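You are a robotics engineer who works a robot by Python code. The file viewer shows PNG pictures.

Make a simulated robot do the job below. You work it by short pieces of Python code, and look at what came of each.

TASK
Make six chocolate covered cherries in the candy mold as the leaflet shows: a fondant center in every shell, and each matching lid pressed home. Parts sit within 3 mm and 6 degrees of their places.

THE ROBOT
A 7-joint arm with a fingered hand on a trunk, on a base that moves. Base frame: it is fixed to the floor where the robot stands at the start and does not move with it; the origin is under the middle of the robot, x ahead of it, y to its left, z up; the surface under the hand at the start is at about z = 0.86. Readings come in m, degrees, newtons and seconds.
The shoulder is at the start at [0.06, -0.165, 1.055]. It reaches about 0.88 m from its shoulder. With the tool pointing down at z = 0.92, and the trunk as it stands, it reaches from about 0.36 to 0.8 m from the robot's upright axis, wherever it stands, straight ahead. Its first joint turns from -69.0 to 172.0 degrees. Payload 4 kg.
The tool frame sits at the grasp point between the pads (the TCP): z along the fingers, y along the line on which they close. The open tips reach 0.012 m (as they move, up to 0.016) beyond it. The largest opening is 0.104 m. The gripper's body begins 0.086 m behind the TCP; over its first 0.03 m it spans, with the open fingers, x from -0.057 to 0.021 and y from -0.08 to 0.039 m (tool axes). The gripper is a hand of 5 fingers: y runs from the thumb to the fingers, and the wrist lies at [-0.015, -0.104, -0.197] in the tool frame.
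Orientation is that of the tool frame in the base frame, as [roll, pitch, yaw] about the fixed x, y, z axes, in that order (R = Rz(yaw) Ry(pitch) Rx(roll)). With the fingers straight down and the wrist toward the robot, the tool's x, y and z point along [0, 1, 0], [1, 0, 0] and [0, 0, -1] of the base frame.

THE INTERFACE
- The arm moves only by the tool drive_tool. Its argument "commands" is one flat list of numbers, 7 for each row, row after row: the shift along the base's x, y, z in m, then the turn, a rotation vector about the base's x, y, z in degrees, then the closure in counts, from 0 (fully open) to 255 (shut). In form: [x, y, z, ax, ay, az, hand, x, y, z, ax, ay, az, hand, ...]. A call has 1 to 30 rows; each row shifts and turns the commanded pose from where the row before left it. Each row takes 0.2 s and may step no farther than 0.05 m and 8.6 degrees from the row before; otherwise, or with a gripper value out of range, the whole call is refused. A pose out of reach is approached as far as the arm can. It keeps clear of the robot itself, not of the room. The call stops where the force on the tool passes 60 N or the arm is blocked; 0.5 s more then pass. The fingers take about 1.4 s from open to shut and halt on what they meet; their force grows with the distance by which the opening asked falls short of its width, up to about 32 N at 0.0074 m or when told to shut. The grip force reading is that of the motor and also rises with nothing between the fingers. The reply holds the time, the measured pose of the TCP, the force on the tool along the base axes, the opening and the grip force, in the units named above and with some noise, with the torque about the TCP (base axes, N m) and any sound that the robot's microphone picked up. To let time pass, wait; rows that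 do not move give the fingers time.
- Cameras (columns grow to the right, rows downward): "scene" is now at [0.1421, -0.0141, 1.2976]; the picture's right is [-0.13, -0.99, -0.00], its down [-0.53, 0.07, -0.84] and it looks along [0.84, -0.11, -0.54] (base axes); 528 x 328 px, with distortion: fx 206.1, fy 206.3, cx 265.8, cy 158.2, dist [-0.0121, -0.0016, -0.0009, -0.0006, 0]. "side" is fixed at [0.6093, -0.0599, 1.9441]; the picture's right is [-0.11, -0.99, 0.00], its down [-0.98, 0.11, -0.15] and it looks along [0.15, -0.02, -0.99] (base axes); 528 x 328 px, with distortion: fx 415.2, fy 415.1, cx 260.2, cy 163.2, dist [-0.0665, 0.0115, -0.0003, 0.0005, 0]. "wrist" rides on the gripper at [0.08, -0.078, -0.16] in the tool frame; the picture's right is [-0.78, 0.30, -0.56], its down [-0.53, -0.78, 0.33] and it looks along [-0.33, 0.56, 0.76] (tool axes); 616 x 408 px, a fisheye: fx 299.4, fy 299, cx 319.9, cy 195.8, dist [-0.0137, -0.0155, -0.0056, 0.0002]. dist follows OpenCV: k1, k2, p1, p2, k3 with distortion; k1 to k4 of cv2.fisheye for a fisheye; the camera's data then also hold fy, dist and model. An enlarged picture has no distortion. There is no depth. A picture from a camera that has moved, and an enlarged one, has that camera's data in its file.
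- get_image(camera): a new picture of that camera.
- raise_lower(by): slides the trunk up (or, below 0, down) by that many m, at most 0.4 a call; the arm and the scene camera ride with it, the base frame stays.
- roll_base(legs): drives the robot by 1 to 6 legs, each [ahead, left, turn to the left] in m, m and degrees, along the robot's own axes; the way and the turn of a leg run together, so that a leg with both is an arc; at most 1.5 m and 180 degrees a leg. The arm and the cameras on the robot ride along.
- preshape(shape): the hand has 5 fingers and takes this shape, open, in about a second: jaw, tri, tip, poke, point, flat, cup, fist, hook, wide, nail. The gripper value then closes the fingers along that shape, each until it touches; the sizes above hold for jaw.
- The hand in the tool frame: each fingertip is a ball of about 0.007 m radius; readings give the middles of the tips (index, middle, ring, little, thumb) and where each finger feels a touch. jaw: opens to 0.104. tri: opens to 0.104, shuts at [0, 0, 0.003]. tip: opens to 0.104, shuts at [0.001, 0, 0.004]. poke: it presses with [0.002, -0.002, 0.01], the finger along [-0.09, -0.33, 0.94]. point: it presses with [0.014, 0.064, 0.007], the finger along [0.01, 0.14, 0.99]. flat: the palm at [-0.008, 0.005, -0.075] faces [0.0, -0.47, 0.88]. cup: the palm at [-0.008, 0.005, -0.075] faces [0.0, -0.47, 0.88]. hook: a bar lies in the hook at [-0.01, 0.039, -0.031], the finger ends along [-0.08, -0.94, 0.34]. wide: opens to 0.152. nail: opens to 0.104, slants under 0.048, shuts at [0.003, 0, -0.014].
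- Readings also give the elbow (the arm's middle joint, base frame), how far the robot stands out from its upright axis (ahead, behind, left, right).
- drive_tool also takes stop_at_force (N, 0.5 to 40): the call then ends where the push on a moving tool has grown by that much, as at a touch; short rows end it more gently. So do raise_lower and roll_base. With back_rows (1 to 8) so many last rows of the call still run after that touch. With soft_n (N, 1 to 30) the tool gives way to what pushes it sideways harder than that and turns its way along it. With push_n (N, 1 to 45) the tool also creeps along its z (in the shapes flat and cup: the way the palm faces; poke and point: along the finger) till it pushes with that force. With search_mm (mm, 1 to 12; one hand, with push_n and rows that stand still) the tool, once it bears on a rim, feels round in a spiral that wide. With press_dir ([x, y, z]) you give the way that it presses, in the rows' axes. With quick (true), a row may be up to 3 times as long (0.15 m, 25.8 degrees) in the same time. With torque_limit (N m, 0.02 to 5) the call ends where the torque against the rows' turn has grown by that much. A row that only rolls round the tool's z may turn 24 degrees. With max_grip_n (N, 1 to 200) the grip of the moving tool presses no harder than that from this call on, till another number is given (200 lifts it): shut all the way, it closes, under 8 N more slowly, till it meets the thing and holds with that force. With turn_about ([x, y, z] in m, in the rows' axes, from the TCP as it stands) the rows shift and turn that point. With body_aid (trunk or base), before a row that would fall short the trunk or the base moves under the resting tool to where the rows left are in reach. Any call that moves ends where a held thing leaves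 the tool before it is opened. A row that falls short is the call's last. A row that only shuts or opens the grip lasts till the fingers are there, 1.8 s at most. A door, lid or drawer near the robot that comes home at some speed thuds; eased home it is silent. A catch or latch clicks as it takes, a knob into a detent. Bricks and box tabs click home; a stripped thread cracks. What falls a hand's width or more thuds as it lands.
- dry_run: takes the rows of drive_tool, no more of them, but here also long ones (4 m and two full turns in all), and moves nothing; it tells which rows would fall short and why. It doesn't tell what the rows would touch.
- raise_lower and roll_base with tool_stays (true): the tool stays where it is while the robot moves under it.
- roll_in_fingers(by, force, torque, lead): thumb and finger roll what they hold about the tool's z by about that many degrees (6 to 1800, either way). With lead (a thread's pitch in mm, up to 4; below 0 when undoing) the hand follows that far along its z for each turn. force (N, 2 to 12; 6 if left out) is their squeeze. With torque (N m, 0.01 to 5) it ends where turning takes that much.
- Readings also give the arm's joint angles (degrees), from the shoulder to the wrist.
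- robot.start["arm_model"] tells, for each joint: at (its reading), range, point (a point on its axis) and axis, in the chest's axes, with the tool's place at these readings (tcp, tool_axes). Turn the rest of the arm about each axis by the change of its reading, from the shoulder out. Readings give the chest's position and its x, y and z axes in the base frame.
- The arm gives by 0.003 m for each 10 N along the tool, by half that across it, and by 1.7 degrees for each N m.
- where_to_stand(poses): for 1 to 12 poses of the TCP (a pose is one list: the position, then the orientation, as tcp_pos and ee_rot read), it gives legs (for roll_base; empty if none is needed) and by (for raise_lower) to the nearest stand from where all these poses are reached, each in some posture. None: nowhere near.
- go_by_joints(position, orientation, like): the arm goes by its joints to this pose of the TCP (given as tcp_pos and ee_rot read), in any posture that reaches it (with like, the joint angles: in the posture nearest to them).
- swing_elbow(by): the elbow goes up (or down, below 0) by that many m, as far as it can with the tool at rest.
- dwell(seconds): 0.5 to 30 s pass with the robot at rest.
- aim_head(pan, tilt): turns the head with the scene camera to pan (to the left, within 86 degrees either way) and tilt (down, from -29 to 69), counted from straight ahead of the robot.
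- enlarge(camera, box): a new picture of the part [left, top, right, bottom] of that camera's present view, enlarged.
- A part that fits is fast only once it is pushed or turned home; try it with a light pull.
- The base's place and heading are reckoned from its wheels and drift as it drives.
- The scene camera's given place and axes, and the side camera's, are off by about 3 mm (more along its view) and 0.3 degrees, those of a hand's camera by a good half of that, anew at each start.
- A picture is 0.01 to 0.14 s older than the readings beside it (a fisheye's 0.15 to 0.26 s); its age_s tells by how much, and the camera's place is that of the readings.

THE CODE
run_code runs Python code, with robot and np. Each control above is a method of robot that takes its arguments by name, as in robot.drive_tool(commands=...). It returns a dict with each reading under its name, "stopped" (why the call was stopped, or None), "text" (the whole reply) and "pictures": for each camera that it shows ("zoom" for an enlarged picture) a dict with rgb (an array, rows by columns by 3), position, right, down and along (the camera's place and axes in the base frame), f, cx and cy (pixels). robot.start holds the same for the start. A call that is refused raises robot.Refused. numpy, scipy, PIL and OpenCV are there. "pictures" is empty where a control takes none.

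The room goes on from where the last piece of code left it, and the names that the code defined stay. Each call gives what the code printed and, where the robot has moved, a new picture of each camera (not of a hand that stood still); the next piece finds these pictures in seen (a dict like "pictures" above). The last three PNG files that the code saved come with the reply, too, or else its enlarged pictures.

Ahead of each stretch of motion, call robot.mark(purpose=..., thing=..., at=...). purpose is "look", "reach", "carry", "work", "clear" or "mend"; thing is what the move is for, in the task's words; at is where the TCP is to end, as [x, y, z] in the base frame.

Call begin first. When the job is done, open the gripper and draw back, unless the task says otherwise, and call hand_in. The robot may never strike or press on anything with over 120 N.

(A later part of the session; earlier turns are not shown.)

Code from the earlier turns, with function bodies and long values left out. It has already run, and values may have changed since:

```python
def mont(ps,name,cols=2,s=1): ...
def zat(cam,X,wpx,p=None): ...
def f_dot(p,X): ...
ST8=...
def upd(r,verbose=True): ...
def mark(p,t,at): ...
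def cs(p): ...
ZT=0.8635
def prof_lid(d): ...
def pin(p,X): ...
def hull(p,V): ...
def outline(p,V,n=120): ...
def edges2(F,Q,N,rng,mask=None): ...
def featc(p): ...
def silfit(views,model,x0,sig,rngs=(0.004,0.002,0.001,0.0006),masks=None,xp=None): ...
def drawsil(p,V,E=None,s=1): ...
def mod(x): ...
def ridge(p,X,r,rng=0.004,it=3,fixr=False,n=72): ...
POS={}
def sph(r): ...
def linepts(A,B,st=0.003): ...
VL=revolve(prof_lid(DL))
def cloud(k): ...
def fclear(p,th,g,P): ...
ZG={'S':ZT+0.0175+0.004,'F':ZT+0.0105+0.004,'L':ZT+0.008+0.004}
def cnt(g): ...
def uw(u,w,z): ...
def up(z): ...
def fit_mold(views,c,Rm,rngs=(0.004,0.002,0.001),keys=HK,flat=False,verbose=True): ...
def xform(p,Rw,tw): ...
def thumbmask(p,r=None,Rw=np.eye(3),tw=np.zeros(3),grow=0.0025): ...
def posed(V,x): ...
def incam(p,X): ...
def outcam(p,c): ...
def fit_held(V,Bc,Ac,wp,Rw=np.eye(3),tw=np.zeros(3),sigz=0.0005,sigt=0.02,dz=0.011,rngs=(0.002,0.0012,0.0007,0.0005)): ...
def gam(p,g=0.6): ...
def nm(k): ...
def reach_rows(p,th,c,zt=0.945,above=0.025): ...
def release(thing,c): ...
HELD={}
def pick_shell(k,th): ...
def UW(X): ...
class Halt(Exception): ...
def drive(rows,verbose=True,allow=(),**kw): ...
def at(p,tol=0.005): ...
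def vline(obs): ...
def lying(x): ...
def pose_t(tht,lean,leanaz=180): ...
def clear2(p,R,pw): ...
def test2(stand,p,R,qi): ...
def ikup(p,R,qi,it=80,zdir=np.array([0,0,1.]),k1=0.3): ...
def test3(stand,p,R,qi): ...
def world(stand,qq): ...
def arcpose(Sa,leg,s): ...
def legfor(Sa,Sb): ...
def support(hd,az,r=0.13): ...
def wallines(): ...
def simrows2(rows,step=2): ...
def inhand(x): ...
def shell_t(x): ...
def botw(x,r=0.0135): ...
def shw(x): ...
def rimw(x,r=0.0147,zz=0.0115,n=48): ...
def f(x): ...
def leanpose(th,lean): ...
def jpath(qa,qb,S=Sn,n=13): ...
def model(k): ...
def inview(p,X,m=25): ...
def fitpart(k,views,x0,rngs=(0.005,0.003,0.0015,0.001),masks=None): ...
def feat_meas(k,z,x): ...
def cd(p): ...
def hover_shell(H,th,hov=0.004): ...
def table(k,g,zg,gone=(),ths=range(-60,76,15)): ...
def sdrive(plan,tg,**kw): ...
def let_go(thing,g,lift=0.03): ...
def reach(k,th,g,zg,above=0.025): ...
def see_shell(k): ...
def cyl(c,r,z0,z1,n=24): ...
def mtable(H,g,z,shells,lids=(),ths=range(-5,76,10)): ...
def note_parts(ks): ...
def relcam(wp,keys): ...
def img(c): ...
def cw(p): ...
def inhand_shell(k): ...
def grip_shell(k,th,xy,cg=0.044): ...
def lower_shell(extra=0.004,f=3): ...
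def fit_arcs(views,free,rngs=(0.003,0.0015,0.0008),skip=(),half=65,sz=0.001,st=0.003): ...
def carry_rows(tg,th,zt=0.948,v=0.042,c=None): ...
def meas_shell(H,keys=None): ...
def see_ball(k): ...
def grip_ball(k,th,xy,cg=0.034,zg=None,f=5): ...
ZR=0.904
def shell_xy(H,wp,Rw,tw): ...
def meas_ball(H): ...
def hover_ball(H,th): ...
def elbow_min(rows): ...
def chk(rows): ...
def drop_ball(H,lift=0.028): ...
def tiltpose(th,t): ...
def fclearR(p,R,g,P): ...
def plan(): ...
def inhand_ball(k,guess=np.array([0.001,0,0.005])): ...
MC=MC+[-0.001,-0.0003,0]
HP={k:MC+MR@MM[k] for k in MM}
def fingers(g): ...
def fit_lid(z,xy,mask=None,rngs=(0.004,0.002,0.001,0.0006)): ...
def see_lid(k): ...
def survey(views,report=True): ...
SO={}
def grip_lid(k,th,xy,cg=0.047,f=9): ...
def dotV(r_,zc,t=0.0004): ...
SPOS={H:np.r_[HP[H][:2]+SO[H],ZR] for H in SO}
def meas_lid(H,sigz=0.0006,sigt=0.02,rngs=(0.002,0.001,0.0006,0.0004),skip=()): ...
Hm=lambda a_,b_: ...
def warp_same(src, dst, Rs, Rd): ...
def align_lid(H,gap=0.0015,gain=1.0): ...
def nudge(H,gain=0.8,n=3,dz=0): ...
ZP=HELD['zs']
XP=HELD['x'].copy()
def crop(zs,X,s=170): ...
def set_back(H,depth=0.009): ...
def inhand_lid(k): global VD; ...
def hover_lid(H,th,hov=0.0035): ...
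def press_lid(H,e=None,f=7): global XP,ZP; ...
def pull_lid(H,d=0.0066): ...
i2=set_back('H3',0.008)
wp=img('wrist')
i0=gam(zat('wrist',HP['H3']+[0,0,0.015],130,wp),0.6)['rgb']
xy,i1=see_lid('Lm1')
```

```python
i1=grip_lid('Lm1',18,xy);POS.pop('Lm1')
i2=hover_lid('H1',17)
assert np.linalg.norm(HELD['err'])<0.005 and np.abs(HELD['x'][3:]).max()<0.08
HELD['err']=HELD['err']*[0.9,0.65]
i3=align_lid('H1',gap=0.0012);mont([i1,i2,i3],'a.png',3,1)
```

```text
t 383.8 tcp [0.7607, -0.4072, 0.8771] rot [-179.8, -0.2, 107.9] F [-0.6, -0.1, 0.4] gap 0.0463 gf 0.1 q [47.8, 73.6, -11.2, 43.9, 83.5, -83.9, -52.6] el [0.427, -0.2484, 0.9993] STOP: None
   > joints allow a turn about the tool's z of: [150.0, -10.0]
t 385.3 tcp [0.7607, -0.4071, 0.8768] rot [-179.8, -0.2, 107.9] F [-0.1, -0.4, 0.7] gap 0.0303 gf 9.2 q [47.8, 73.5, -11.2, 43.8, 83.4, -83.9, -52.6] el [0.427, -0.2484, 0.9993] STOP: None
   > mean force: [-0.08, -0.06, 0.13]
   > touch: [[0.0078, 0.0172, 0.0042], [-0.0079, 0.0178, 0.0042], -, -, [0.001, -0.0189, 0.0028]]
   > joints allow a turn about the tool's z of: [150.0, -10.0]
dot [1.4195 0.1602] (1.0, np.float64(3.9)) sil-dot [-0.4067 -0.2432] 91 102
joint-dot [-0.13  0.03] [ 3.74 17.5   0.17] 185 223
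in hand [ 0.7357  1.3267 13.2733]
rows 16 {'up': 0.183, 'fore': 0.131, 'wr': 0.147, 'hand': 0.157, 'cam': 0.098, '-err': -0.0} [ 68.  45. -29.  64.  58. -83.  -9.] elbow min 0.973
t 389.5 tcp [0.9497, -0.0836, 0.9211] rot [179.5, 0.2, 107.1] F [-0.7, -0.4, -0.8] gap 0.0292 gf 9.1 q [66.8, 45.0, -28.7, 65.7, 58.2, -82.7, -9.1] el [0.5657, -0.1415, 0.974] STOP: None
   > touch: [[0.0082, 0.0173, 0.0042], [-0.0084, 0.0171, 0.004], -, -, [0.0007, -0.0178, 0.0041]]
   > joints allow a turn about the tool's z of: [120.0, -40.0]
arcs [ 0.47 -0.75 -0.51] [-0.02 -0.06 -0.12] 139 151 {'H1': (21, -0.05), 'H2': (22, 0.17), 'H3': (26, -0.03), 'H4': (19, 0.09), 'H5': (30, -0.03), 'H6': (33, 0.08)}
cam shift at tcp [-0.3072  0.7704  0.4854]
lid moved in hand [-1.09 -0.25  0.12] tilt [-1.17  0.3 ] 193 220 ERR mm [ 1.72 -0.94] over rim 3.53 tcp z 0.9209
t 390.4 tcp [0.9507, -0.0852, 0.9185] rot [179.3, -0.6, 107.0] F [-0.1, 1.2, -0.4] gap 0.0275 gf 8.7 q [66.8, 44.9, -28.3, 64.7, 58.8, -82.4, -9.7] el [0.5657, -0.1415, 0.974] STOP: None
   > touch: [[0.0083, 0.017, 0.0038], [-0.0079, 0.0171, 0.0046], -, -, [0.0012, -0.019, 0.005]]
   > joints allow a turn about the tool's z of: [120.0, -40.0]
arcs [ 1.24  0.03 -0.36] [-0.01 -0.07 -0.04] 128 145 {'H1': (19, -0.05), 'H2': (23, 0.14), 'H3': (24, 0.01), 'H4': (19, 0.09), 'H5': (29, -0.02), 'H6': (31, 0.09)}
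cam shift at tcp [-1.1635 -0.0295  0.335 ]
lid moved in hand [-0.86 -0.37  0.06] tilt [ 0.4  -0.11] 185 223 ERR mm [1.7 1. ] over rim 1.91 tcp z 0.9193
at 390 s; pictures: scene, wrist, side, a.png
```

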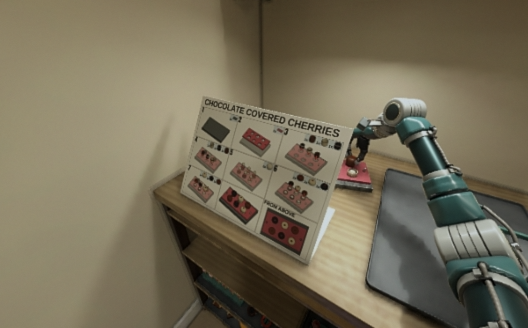

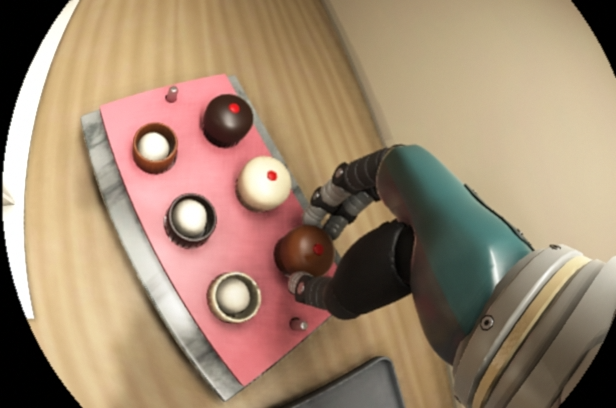

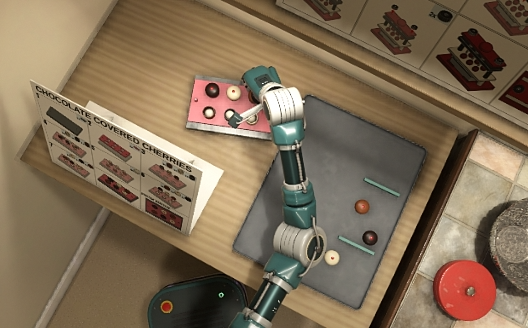

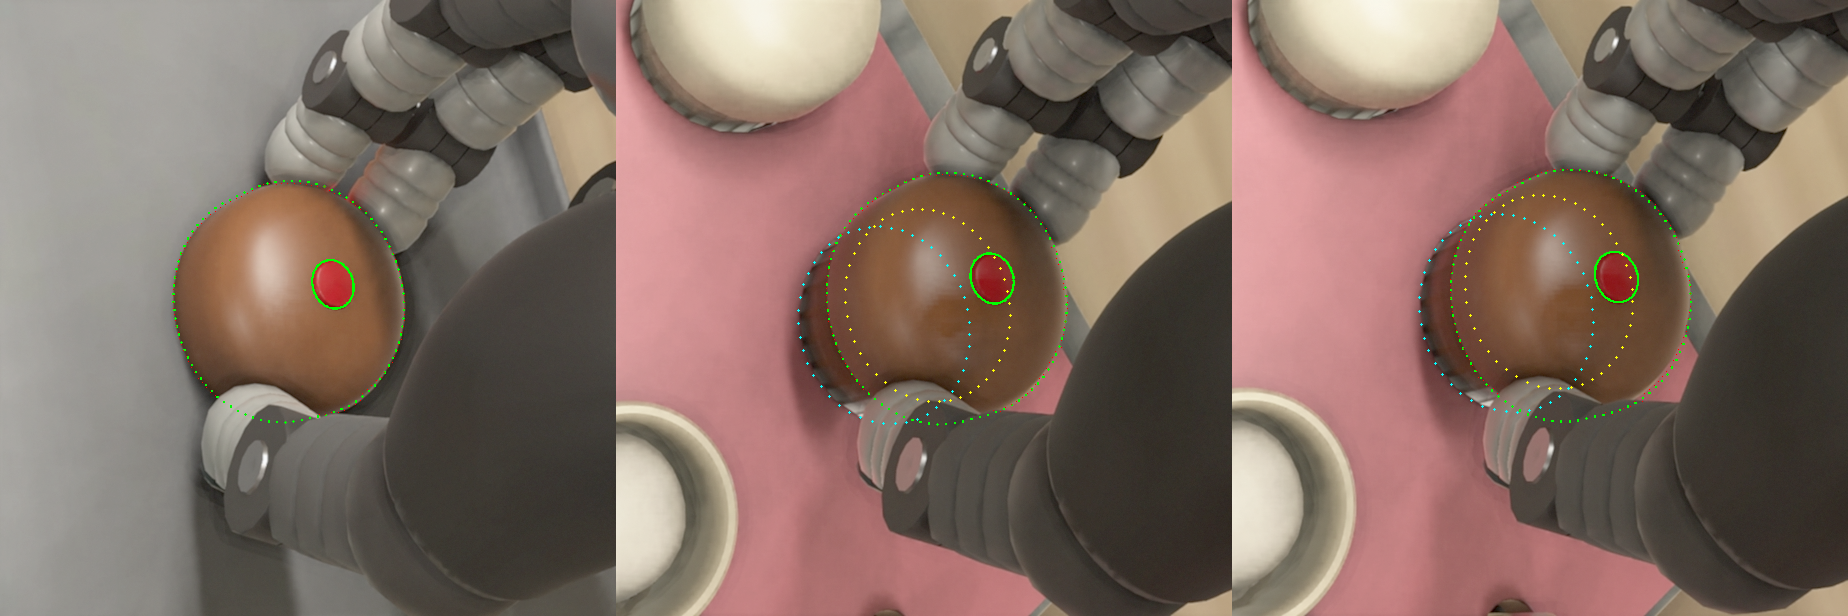

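```python
i2=press_lid('H1',[0.0015,0.0006]);mont([i2],'a.png',1,1.3)
```

```text
t 393.0 tcp [0.9525, -0.0833, 0.9109] rot [179.3, -0.6, 107.0] F [-0.2, -0.8, 2.9] gap 0.0323 gf 9.3 q [66.1, 44.6, -28.3, 64.4, 58.6, -81.6, -9.9] el [0.5652, -0.1396, 0.9662] STOP: stopped in row 9: the force on the tool changed by as much as was asked; the commanded pose now lies on the row's line, as far along as the tool got
   > touch: [[0.0069, 0.0179, 0.0029], [-0.0078, 0.0169, 0.0035], -, -, [0.0013, -0.0185, 0.0025]]
   > joints allow a turn about the tool's z of: [120.0, -40.0]
   > heard: snap
   > stopped in row 9: the force on the tool changed by as much as was asked; the commanded pose now lies on the row's line, as far along as the tool got
arcs [ 0.74  0.58 -0.41] [ 0.   -0.07 -0.16] 118 134 {'H1': (15, 0.01), 'H2': (22, 0.16), 'H3': (22, 0.01), 'H4': (19, 0.02), 'H5': (28, -0.03), 'H6': (28, 0.1)}
cam shift at tcp [-0.5391 -0.5371  0.3989]
lid moved in hand [ 0.34 -0.52  0.14] tilt [-0.25  0.01] 181 221 ERR mm [-1.66  0.52] over rim -5.13 tcp z 0.912
at 393 s; pictures: scene, wrist, side, a.png
```

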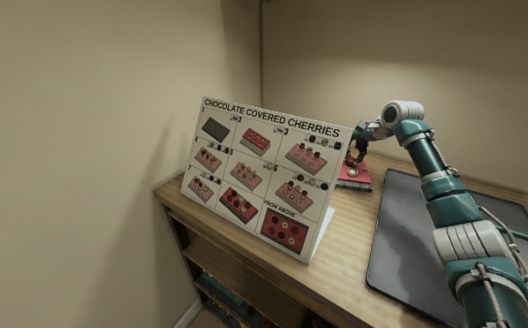

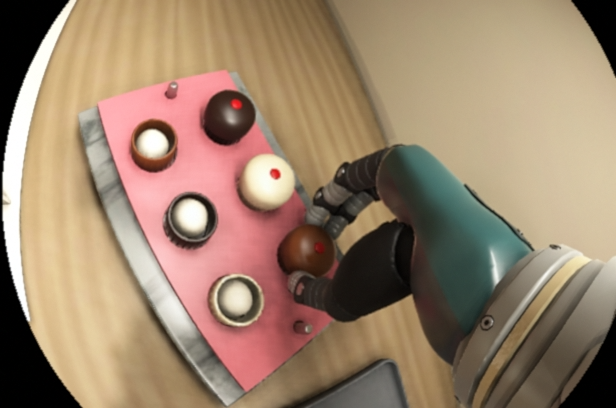

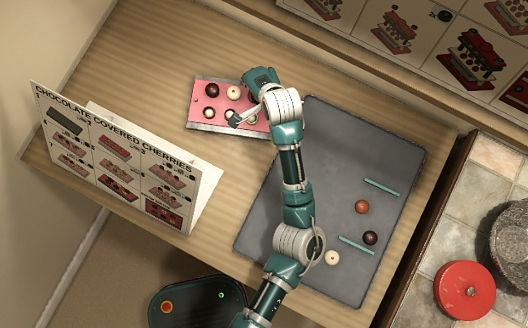

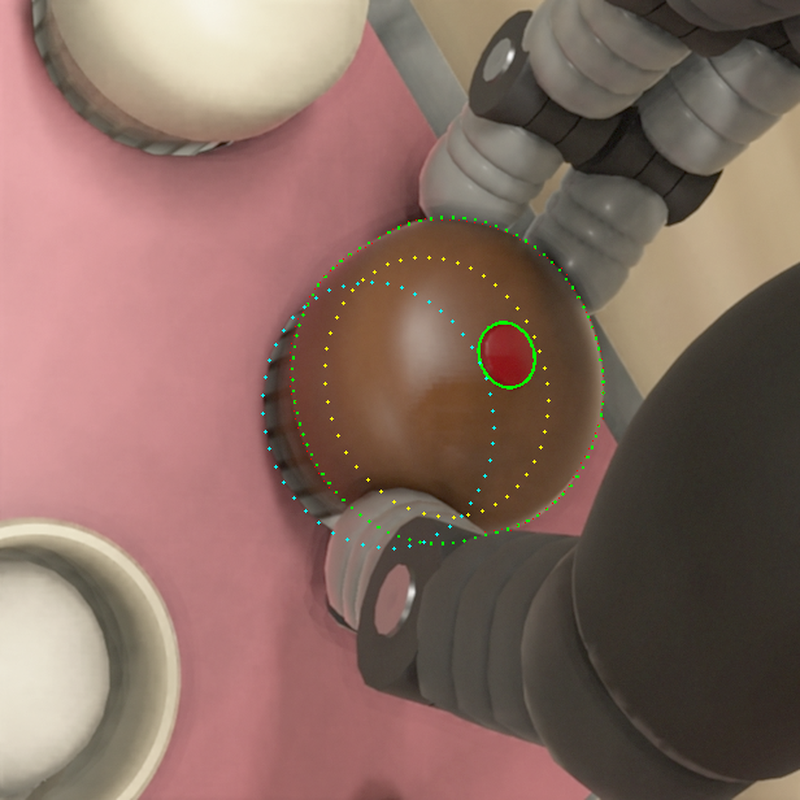

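```python
def pull_lid(H,d=0.0072,e=(0,0)):
    r=drive([[0,0,d/3,0,0,0,255]]*2+[[e[0],e[1],d/3,0,0,0,255]])
    meas_lid(H,sigz=0.0003,sigt=0.02);print('rise',(HELD['x']-XP)[:3]*1e3,'from hole centre',(HELD['x'][:2]-HP[H][:2])*1e3)
    mont([crop(ZP,XP[:3]-[0,0,0.005]),crop(HELD['zs'],HELD['x'][:3]-[0,0,0.005])],'a.png',2,2.4)
pull_lid('H1',e=(-0.0005,0))
```

```text
t 393.9 tcp [0.9508, -0.0828, 0.9176] rot [179.3, -0.6, 107.0] F [0.0, -0.9, -0.4] gap 0.032 gf 8.8 q [66.8, 44.7, -28.2, 64.5, 58.6, -82.4, -9.7] el [0.5678, -0.1416, 0.9688] STOP: None
   > touch: [[0.0068, 0.0182, 0.0033], [-0.0079, 0.0168, 0.0034], -, -, [0.0012, -0.0174, 0.0029]]
   > joints allow a turn about the tool's z of: [120.0, -40.0]
arcs [-0.01 -0.22 -0.86] [-0.01 -0.07 -0.07] 135 155 {'H1': (17, -0.05), 'H2': (21, 0.14), 'H3': (27, 0.05), 'H4': (24, 0.02), 'H5': (31, -0.05), 'H6': (35, 0.1)}
cam shift at tcp [0.1198 0.2329 0.8302]
lid moved in hand [-0.12 -0.11  0.11] tilt [0.85 0.18] 195 221 ERR mm [-0.39 -0.03] over rim 1.44 tcp z 0.9184
rise [-1.2696  0.5507  6.5737] from hole centre [0.692  0.6383]
at 394 s; pictures: scene, wrist, side, a.png
```

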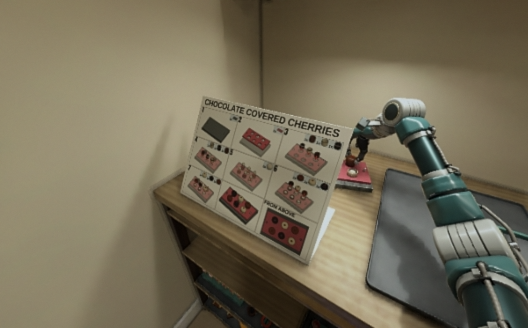

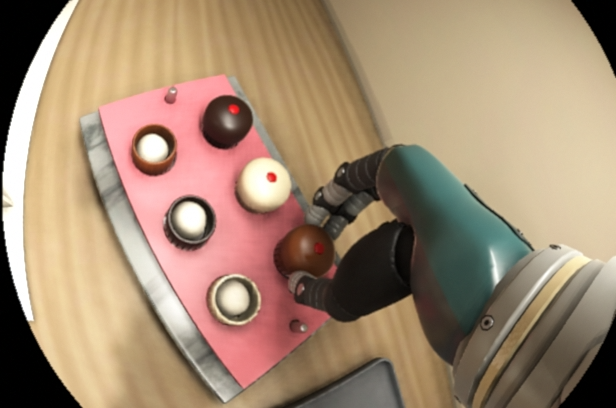

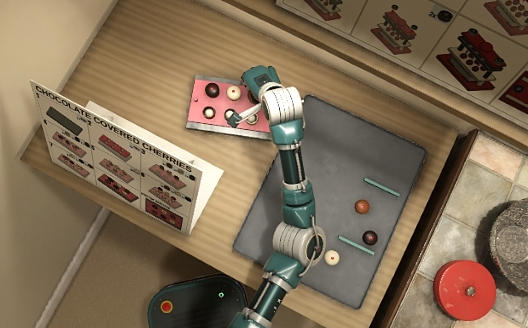

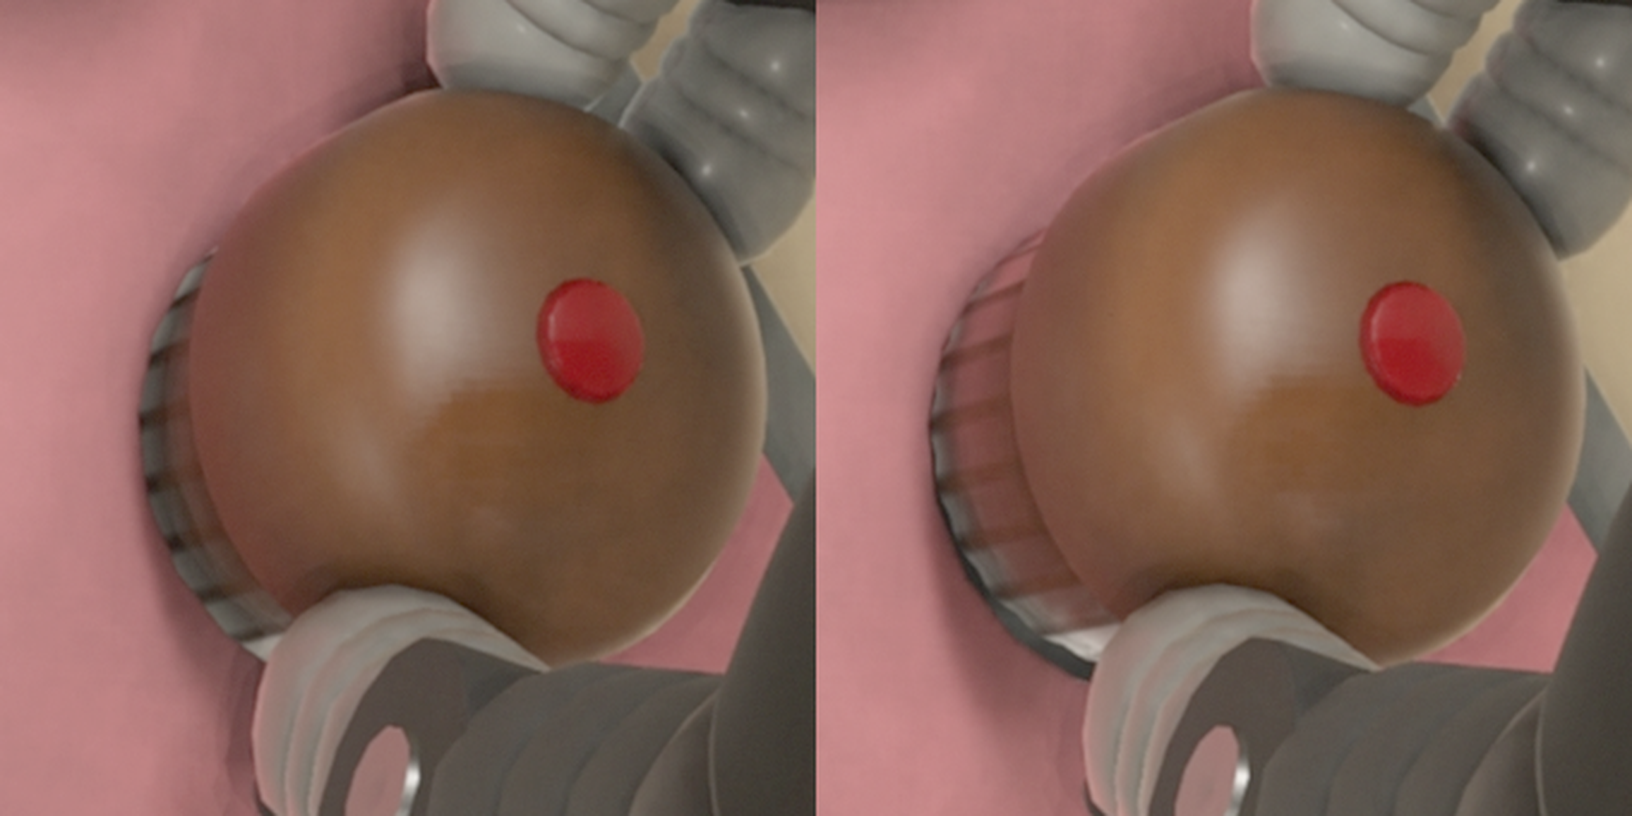

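```python
i2=set_back('H1',0.0105)
assert abs(HELD['x'][2]-XP[2])<0.0012
let_go('milk lid',0.046,0.032)
wp=img('wrist');i0=gam(zat('wrist',HP['H1']+[0,0,0.015],130,wp),0.6)['rgb']
reach('Lm2',32,0.047,ZG['L'],above=0.024)
xy,i1=see_lid('Lm2')
mont([i0,i1,gam(zat('side',MC,100),0.9)['rgb']],'a.png',3,1)
```

```text
t 395.7 tcp [0.9512, -0.084, 0.9115] rot [179.4, -0.6, 107.0] F [0.6, -0.6, 1.2] gap 0.0301 gf 9.5 q [66.1, 44.7, -28.1, 64.6, 58.5, -81.8, -9.8] el [0.5653, -0.1406, 0.9647] STOP: stopped in row 5: the force on the tool changed by as much as was asked; the commanded pose now lies on the row's line, as far along as the tool got
   > touch: [[0.0082, 0.0181, 0.0036], [-0.0089, 0.0169, 0.0041], -, -, [0.0013, -0.0174, 0.0028]]
   > joints allow a turn about the tool's z of: [120.0, -40.0]
   > stopped in row 5: the force on the tool changed by as much as was asked; the commanded pose now lies on the row's line, as far along as the tool got
arcs [ 0.    0.33 -0.8 ] [-0.01 -0.04 -0.18] 126 139 {'H1': (17, -0.03), 'H2': (22, 0.11), 'H3': (24, 0.01), 'H4': (19, 0.02), 'H5': (29, -0.02), 'H6': (28, 0.09)}
cam shift at tcp [ 0.2042 -0.2867  0.7805]
lid moved in hand [ 0.24 -0.11  0.1 ] tilt [-0.04  0.13] 191 220 ERR mm [-0.92  0.06] over rim -4.55 tcp z 0.9126
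t 398.0 tcp [0.9502, -0.0832, 0.9432] rot [179.3, -0.6, 107.0] F [-0.1, 0.3, -0.2] gap 0.0458 gf 0.1 q [70.1, 44.1, -28.3, 63.4, 58.2, -85.0, -9.9] el [0.573, -0.1387, 0.9814] STOP: None
   > joints allow a turn about the tool's z of: [120.0, -40.0]
rows 12 {'up': 0.188, 'fore': 0.137, 'wr': 0.149, 'hand': 0.159, 'cam': 0.095, '-err': -0.0} [  -4.   63.   54.   83.   81. -107.  -47.] elbow min 0.911
Traceback (most recent call last):
  File "code175", line 5, in <module>
    reach('Lm2',32,0.047,ZG['L'],above=0.024)
    ~~~~~^^^^^^^^^^^^^^^^^^^^^^^^^^^^^^^^^^^^
  File "code114", line 12, in reach
    p=np.r_[POS[k][:2],zg];chk(reach_rows(p,th,cnt(g),above=above));mark('reach',nm(k),p)
                           ~~~^^^^^^^^^^^^^^^^^^^^^^^^^^^^^^^^^^^^^
  File "code144", line 9, in chk
    assert min(v for k_,v in w_.items() if k_!='-err')>0.02 and w_['-err']>-0.002 and em>0.958,'path'
           ^^^^^^^^^^^^^^^^^^^^^^^^^^^^^^^^^^^^^^^^^^^^^^^^^^^^^^^^^^^^^^^^^^^^^^^^^^^^^^^^^^^
AssertionError: path
at 398 s; pictures: scene, wrist, side, 1166_zoom.png, 1167_zoom.png, 1170_zoom.png
```

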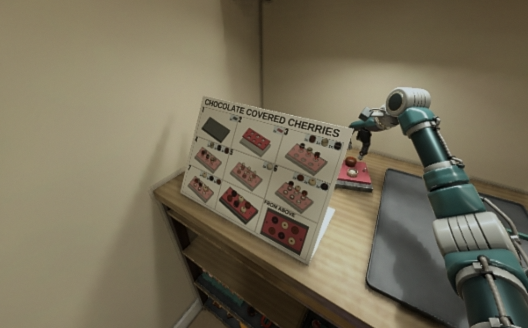

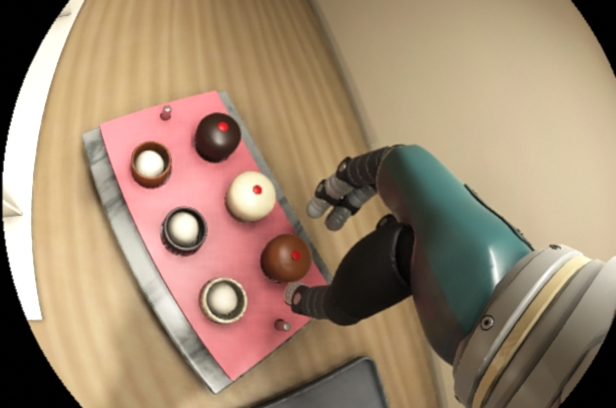

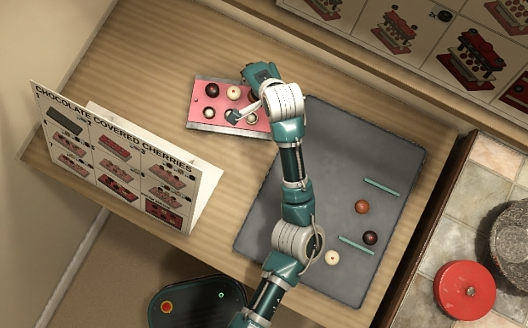

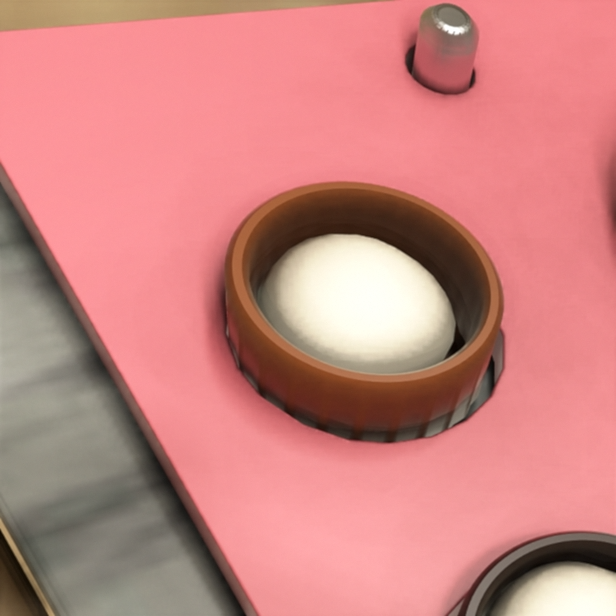

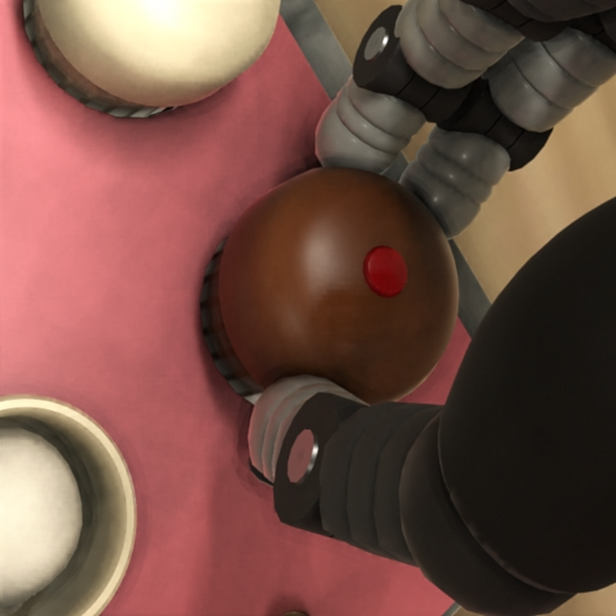

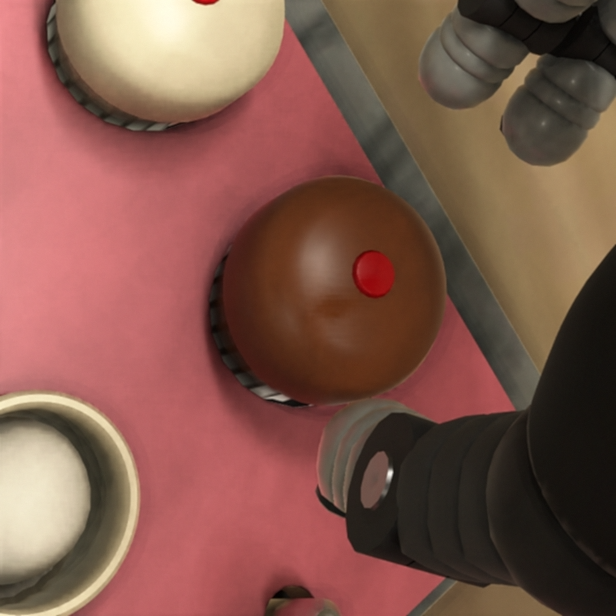

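```python
mark('reach','milk lid',np.r_[POS['Lm2'][:2],ZG['L']])
r=upd(robot.swing_elbow(by=0.04))
if r['stopped']: raise Halt(r['stopped'])
reach('Lm2',32,0.047,ZG['L'],above=0.024)
xy,i1=see_lid('Lm2')
mont([i1,gam(zat('side',MC,100),0.9)['rgb']],'a.png',2,1.3)
```

```text
t 399.0 tcp [0.9502, -0.0833, 0.9434] rot [179.3, -0.5, 107.0] F [-0.4, -1.3, 0.1] gap 0.0458 gf 0.2 q [79.1, 51.2, -50.3, 63.3, 72.7, -76.4, -5.8] el [0.5568, -0.1667, 1.0194] STOP: None
rows 12 {'up': 0.214, 'fore': 0.143, 'wr': 0.15, 'hand': 0.16, 'cam': 0.094, '-err': -0.0} [ 60. 110. -64.  82. 131. -67. -59.] elbow min 1.016
t 402.4 tcp [0.6376, -0.3255, 0.9004] rot [180.0, -0.2, 122.1] F [-0.6, 0.4, -0.5] gap 0.0462 gf 0.1 q [60.3, 109.5, -64.1, 82.5, 130.4, -67.0, -58.2] el [0.2614, -0.2645, 1.1037] STOP: None
   > joints allow a turn about the tool's z of: [240.0, -60.0]
dot [0. 0.] None sil-dot [-1.7559  0.9125] 67 106
at 402 s; pictures: scene, wrist, side, a.png
```

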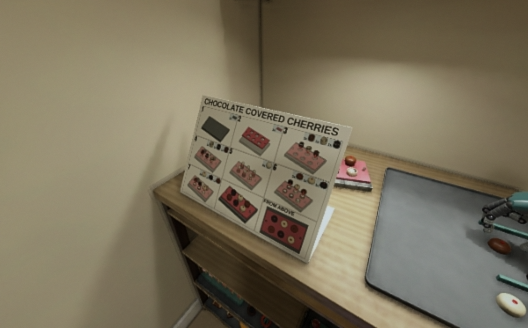

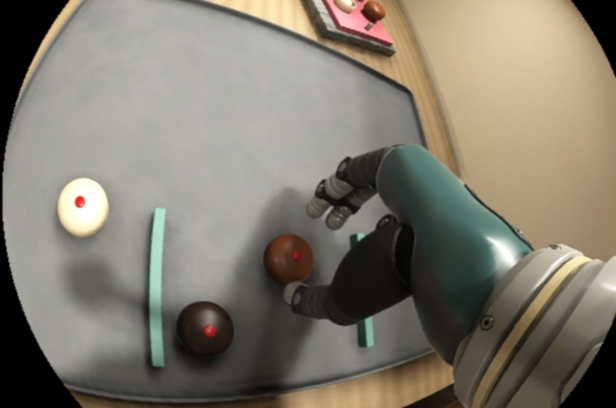

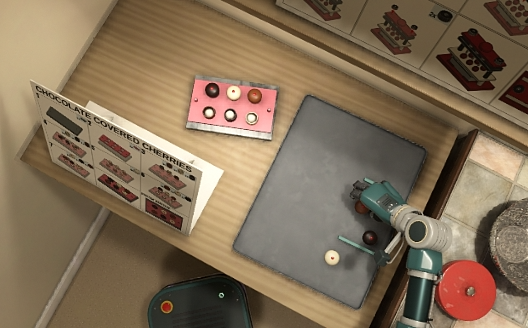

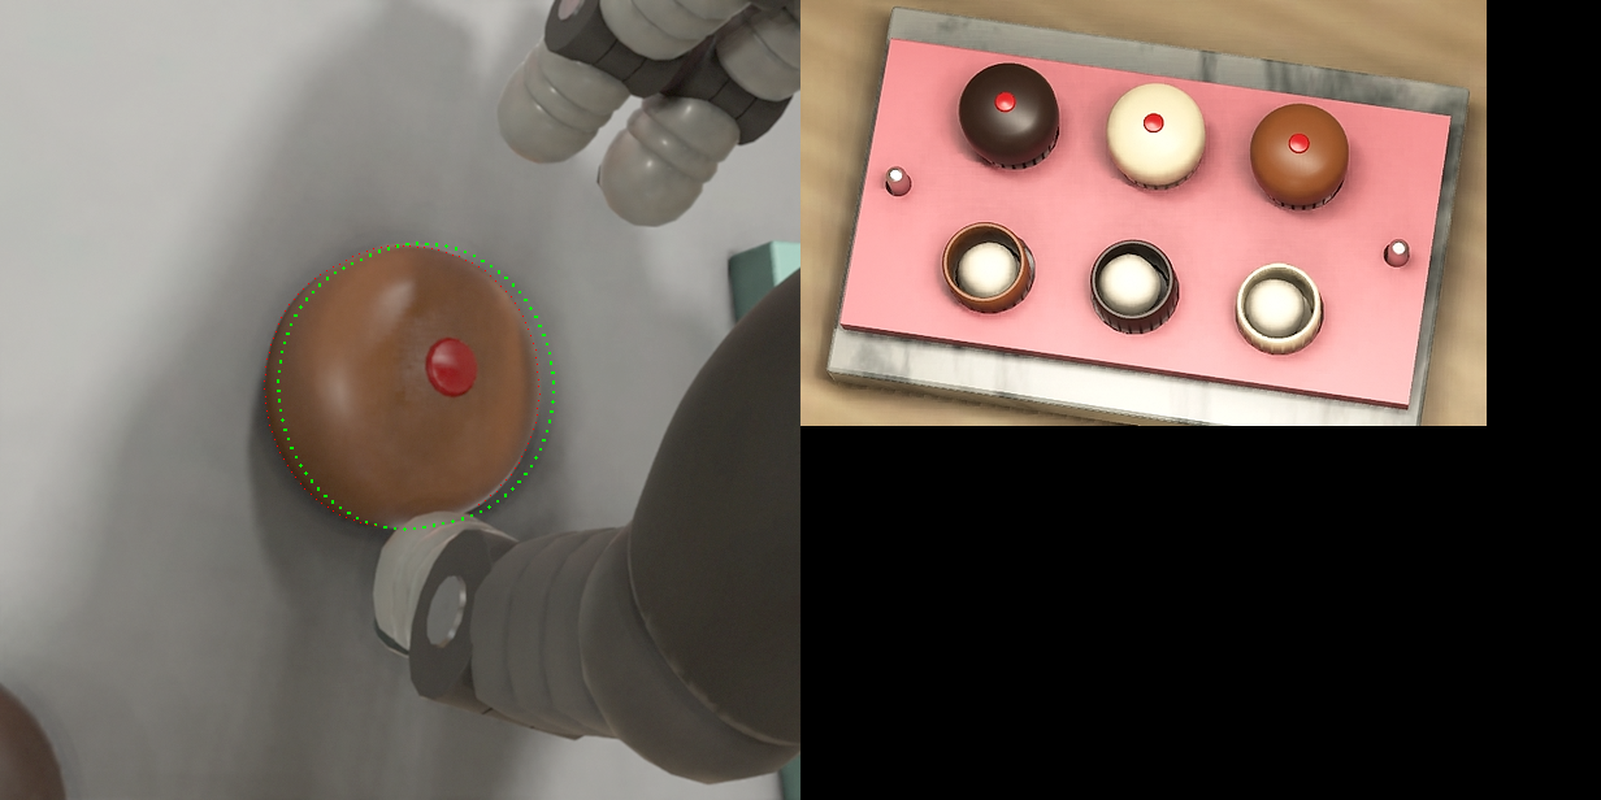

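```python
def fit_lid(z,xy,mask=None,rngs=(0.004,0.002,0.001,0.0006)):
    o=f_dot(z,np.r_[xy[:2],ZT+0.0173]);ok=bool(o and o['inl']>0.5);x0=o['X'][:2] if ok else np.array(xy[:2])
    x,inf=silfit([z],lambda x:[VL+[x[0],x[1],ZT]],x0,[.004,.004],rngs=rngs[1:] if ok else rngs,masks=[mask])
    print('dot',ok,((x0-xy[:2])*1e3).round(2),'sil-dot',((x-x0)*1e3).round(2),inf['inl'],inf['n'])
    return (x0 if ok else x),x,inf
xy,i0=see_lid('Lm2')
wp=img('wrist');VLD=cw(zat('wrist',POS['Ld2']+[-0.01,0,0],150,wp));note_parts(['Ld2','Lw1'])
ZS=[cd(zat('side',(HP[a]+HP[b])/2,62)) for a,b in(('H5','H6'),('H3','H4'),('H1','H2'))];ZS2=survey(ZS)
for v,H in zip(ZS2,('H6','H4','H2')):
    o=ridge(v,np.r_[HP[H][:2],ZR],0.0147,0.002);print(H,((o['X'][:2]-HP[H][:2])*1e3).round(2),(SO[H]*1e3).round(2),o['inl'])
    if o['inl']>0.8: SPOS[H][:2]=o['X'][:2]
i1=grip_lid('Lm2',32,xy);POS.pop('Lm2')
i2=hover_lid('H6',38)
mont([i0,i1,i2],'a.png',3,1)
```

```text
dot False [0. 0.] sil-dot [-1.77  0.91] 67 106
Ld2 [-1.3  2.2] 66 [-1.3  2.1] 1.0
Lw1 [ 0. -0.] 109 [0.  0.1] 1.0
arcs [ 0.33 -0.03 -0.02] [-0.   -0.   -0.09] 193 215 {'H1': (32, -0.06), 'H2': (26, 0.06), 'H3': (47, 0.09), 'H4': (44, 0.04), 'H5': (30, 0.0), 'H6': (36, 0.01)}
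H6 [-0.45  0.95] [-0.38  0.95] 1.0
H4 [0.82 0.04] [0.87 0.04] 1.0
H2 [-0.14  0.32] [-0.13  0.33] 0.9722222222222222
t 403.6 tcp [0.6365, -0.3255, 0.8774] rot [179.9, -0.2, 122.1] F [0.0, 0.3, 0.6] gap 0.0462 gf 0.0 q [60.7, 109.6, -68.5, 83.3, 131.8, -63.5, -60.6] el [0.2589, -0.2662, 1.1023] STOP: None
   > joints allow a turn about the tool's z of: [60.0, -60.0]
t 405.1 tcp [0.6364, -0.3255, 0.8773] rot [180.0, -0.2, 122.1] F [-0.1, -0.2, 0.2] gap 0.0341 gf 6.7 q [60.6, 109.6, -68.5, 83.3, 131.8, -63.5, -60.6] el [0.2618, -0.2661, 1.1023] STOP: None
   > mean force: [-0.01, 0.12, 0.17]
   > touch: [[0.0059, 0.0168, 0.0043], [-0.0064, 0.0154, 0.0036], -, -, [0.0005, -0.0187, 0.0039]]
   > joints allow a turn about the tool's z of: [60.0, -60.0]
dot False [0. 0.] sil-dot [-0.68 -0.62] 82 101
joint-dot [0.01 0.01] [ 3.75 17.48  0.27] 204 221
in hand [ 0.7941 -0.8879 13.4137]
rows 19 {'up': 0.173, 'fore': 0.063, 'wr': 0.075, 'hand': 0.085, 'cam': 0.021, '-err': -0.0} [ 73.  44. -46.  73.  75. -80. -13.] elbow min 0.986
t 409.9 tcp [0.9222, 0.0415, 0.9207] rot [179.6, 0.3, 127.7] F [-0.5, 0.5, -0.3] gap 0.0297 gf 9.1 q [74.1, 46.7, -50.0, 75.0, 77.7, -76.8, -11.2] el [0.5694, -0.1449, 0.998] STOP: None
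   > touch: [[0.0054, 0.0156, 0.004], [-0.0072, 0.0147, 0.0051], -, -, [-0.0001, -0.0202, 0.0043]]
   > joints allow a turn about the tool's z of: [150.0, -60.0]
arcs [-1.6  -0.07 -0.43] [0.07 0.02 0.09] 112 128 {'H1': (41, 0.04), 'H2': (19, 0.01), 'H3': (14, 0.14), 'H4': (20, -0.04), 'H5': (17, -0.05), 'H6': (17, 0.17)}
cam shift at tcp [1.684  0.1286 0.3523]
lid moved in hand [-0.84  0.   -0.55] tilt [ 1.14 -0.28] 191 220 ERR mm [ 2.1  -0.36] over rim 3.05 tcp z 0.9214
at 410 s; pictures: scene, wrist, side, a.png
```

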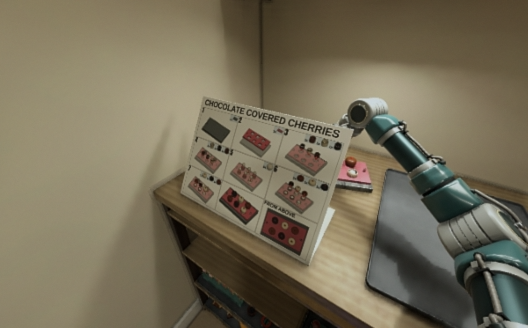

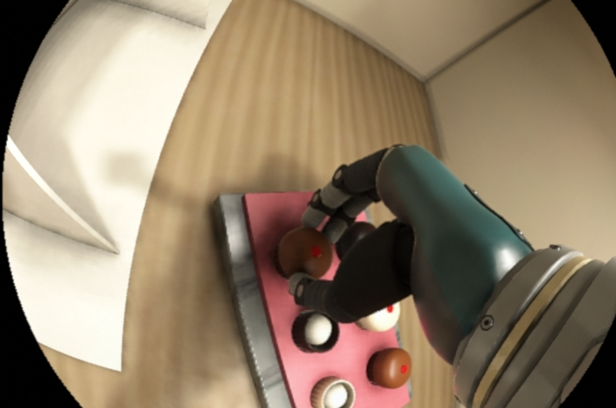

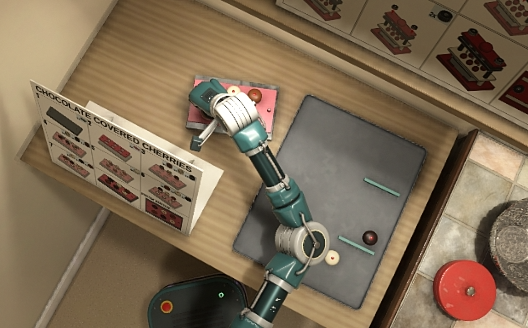

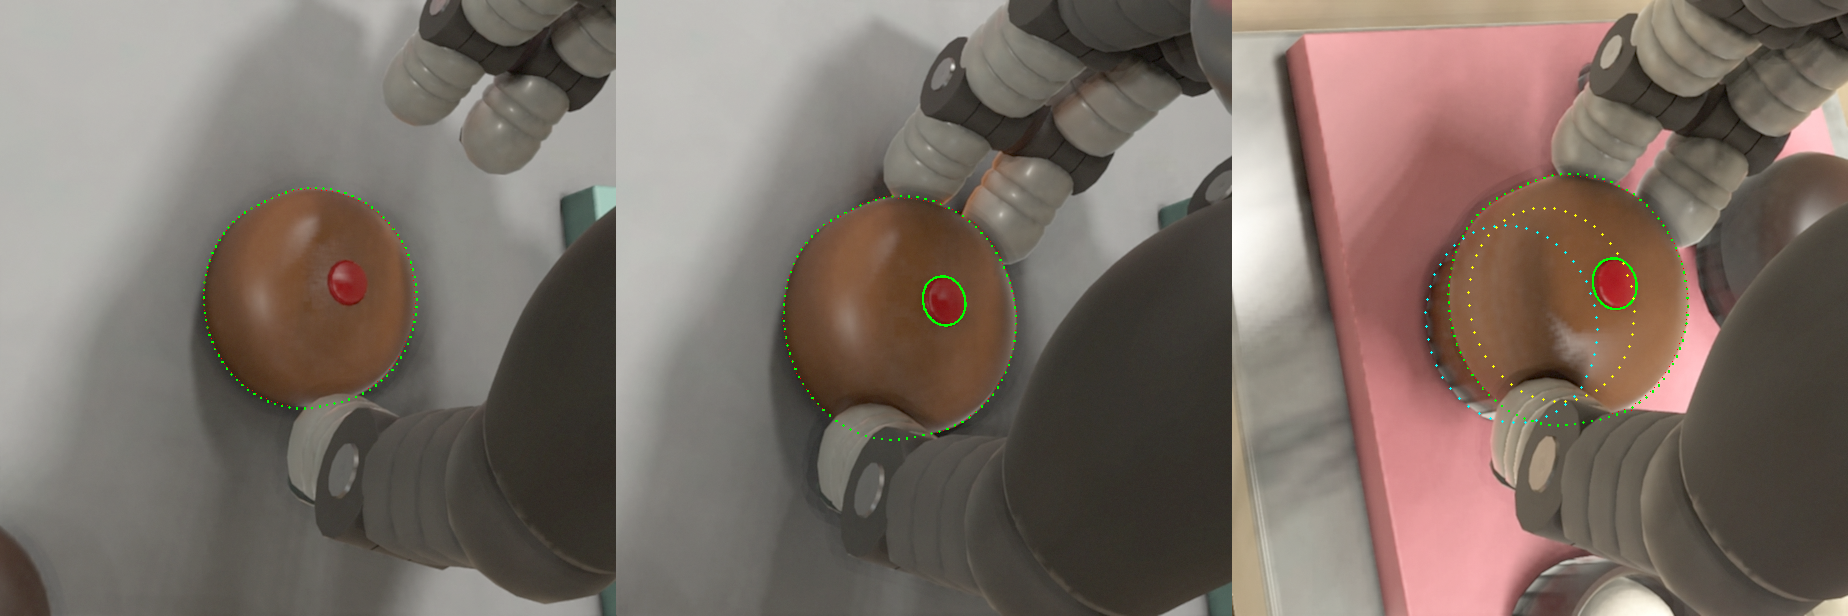

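```python
HELD['err']=HELD['err']*[0.8,0.6]
i3=align_lid('H6',gap=0.0012);mont([i3],'a.png',1,1.2)
```

```text
t 410.7 tcp [0.9249, 0.0415, 0.918] rot [-179.0, 0.6, 127.8] F [-0.5, 0.1, -1.1] gap 0.0297 gf 8.7 q [74.8, 45.7, -50.8, 73.9, 76.9, -77.7, -11.4] el [0.5729, -0.1378, 0.9965] STOP: None
   > touch: [[0.0064, 0.0165, 0.0044], [-0.0071, 0.0153, 0.0048], -, -, [-0.0001, -0.0199, 0.0046]]
   > joints allow a turn about the tool's z of: [150.0, -60.0]
arcs [ 0.57  0.02 -0.26] [0.02 0.01 0.17] 112 128 {'H1': (42, 0.01), 'H2': (19, 0.02), 'H3': (12, 0.12), 'H4': (21, -0.09), 'H5': (16, -0.05), 'H6': (18, 0.19)}
cam shift at tcp [-0.3872  0.028   0.227 ]
lid moved in hand [ 0.08  0.01 -0.11] tilt [0.13 0.53] 197 220 ERR mm [ 1.2  -0.22] over rim 0.24 tcp z 0.9184
at 411 s; pictures: scene, wrist, side, a.png
```

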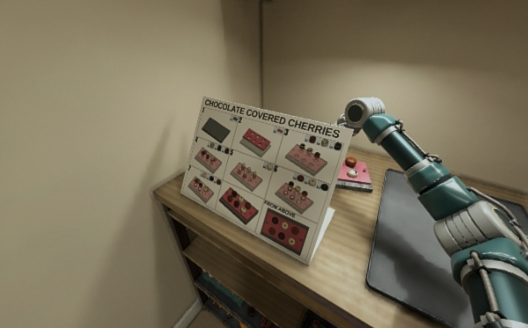

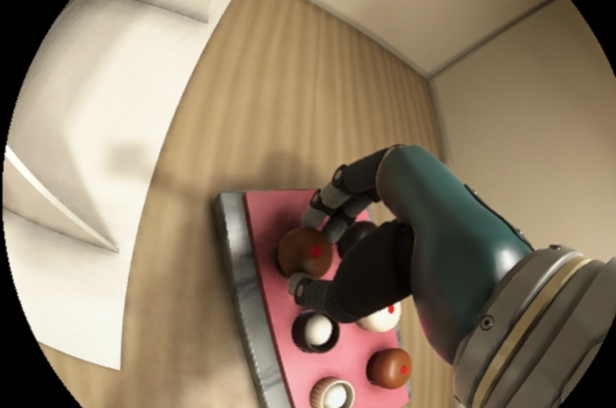

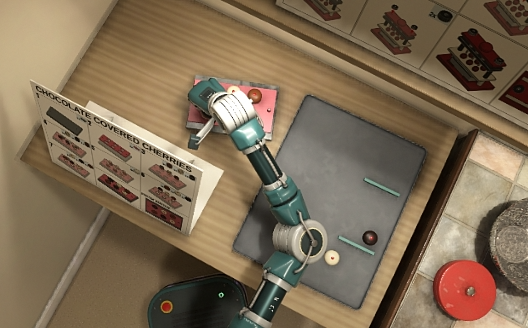

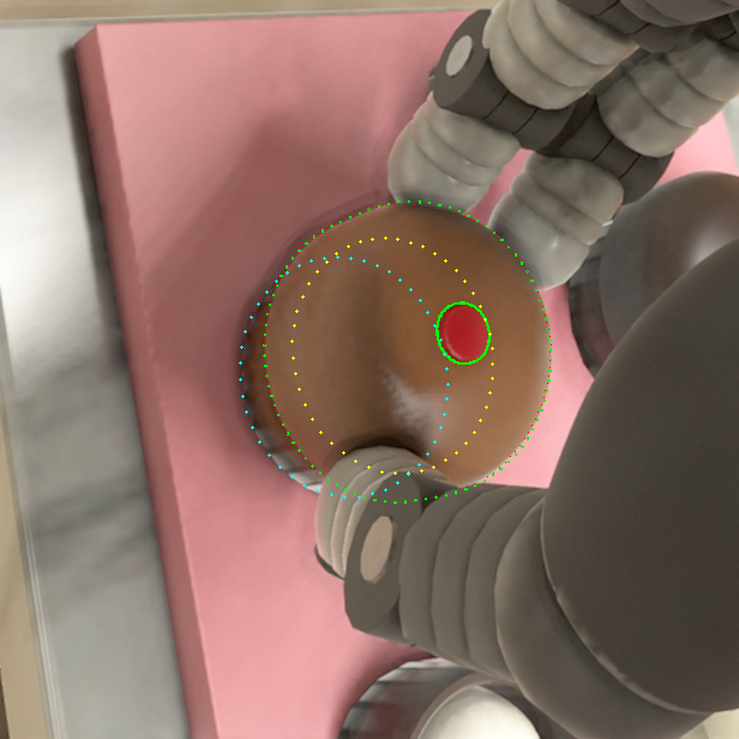

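```python
i2=press_lid('H6',[0.0011,-0.0002])
if HELD['snap'] and XP[2]-ZR<-0.0038: pull_lid('H6',d=0.0062)
else: mont([i2],'a.png',1,1.3)
```

```text
t 413.1 tcp [0.9261, 0.0414, 0.9131] rot [-179.0, 0.6, 127.7] F [-0.5, -0.6, 2.9] gap 0.0301 gf 9.5 q [74.3, 45.5, -50.7, 73.5, 76.6, -77.2, -11.8] el [0.5725, -0.1359, 0.9962] STOP: stopped in row 8: the force on the tool changed by as much as was asked; the commanded pose now lies on the row's line, as far along as the tool got
   > touch: [[0.0066, 0.0163, 0.0042], [-0.0076, 0.0151, 0.0035], -, -, [-0.0003, -0.0201, 0.0053]]
   > joints allow a turn about the tool's z of: [150.0, -60.0]
   > heard: snap
   > stopped in row 8: the force on the tool changed by as much as was asked; the commanded pose now lies on the row's line, as far along as the tool got
arcs [ 0.39 -0.55 -0.12] [-0.    0.02  0.13] 110 130 {'H1': (39, 0.01), 'H2': (19, 0.02), 'H3': (19, 0.19), 'H4': (20, -0.1), 'H5': (15, -0.04), 'H6': (18, 0.17)}
cam shift at tcp [-0.2614  0.5752  0.1224]
lid moved in hand [0.01 0.03 0.06] tilt [0.31 1.04] 196 219 ERR mm [-0.22  0.21] over rim -4.71 tcp z 0.9132
t 414.2 tcp [0.9254, 0.042, 0.9175] rot [-179.1, 0.6, 127.7] F [-0.7, 0.0, 0.2] gap 0.0303 gf 9.5 q [74.7, 45.5, -50.6, 73.6, 76.7, -77.7, -11.7] el [0.5729, -0.1409, 0.9994] STOP: None
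   > touch: [[0.007, 0.0165, 0.0051], [-0.007, 0.0152, 0.0047], -, -, [-0.0003, -0.0196, 0.0049]]
   > joints allow a turn about the tool's z of: [150.0, -60.0]
arcs [0.19 0.68 0.08] [ 0.04 -0.01  0.18] 112 125 {'H1': (42, 0.01), 'H2': (19, 0.02), 'H3': (11, 0.14), 'H4': (21, -0.11), 'H5': (14, -0.07), 'H6': (18, 0.19)}
cam shift at tcp [ 0.015  -0.6249 -0.1227]
lid moved in hand [-0.04  0.04 -0.1 ] tilt [-0.43  0.23] 197 220 ERR mm [ 0.56 -0.07] over rim -0.67 tcp z 0.9175
rise [-0.7772  0.2759  4.0399] from hole centre [-1.0135  1.0198]
at 414 s; pictures: scene, wrist, side, a.png
```

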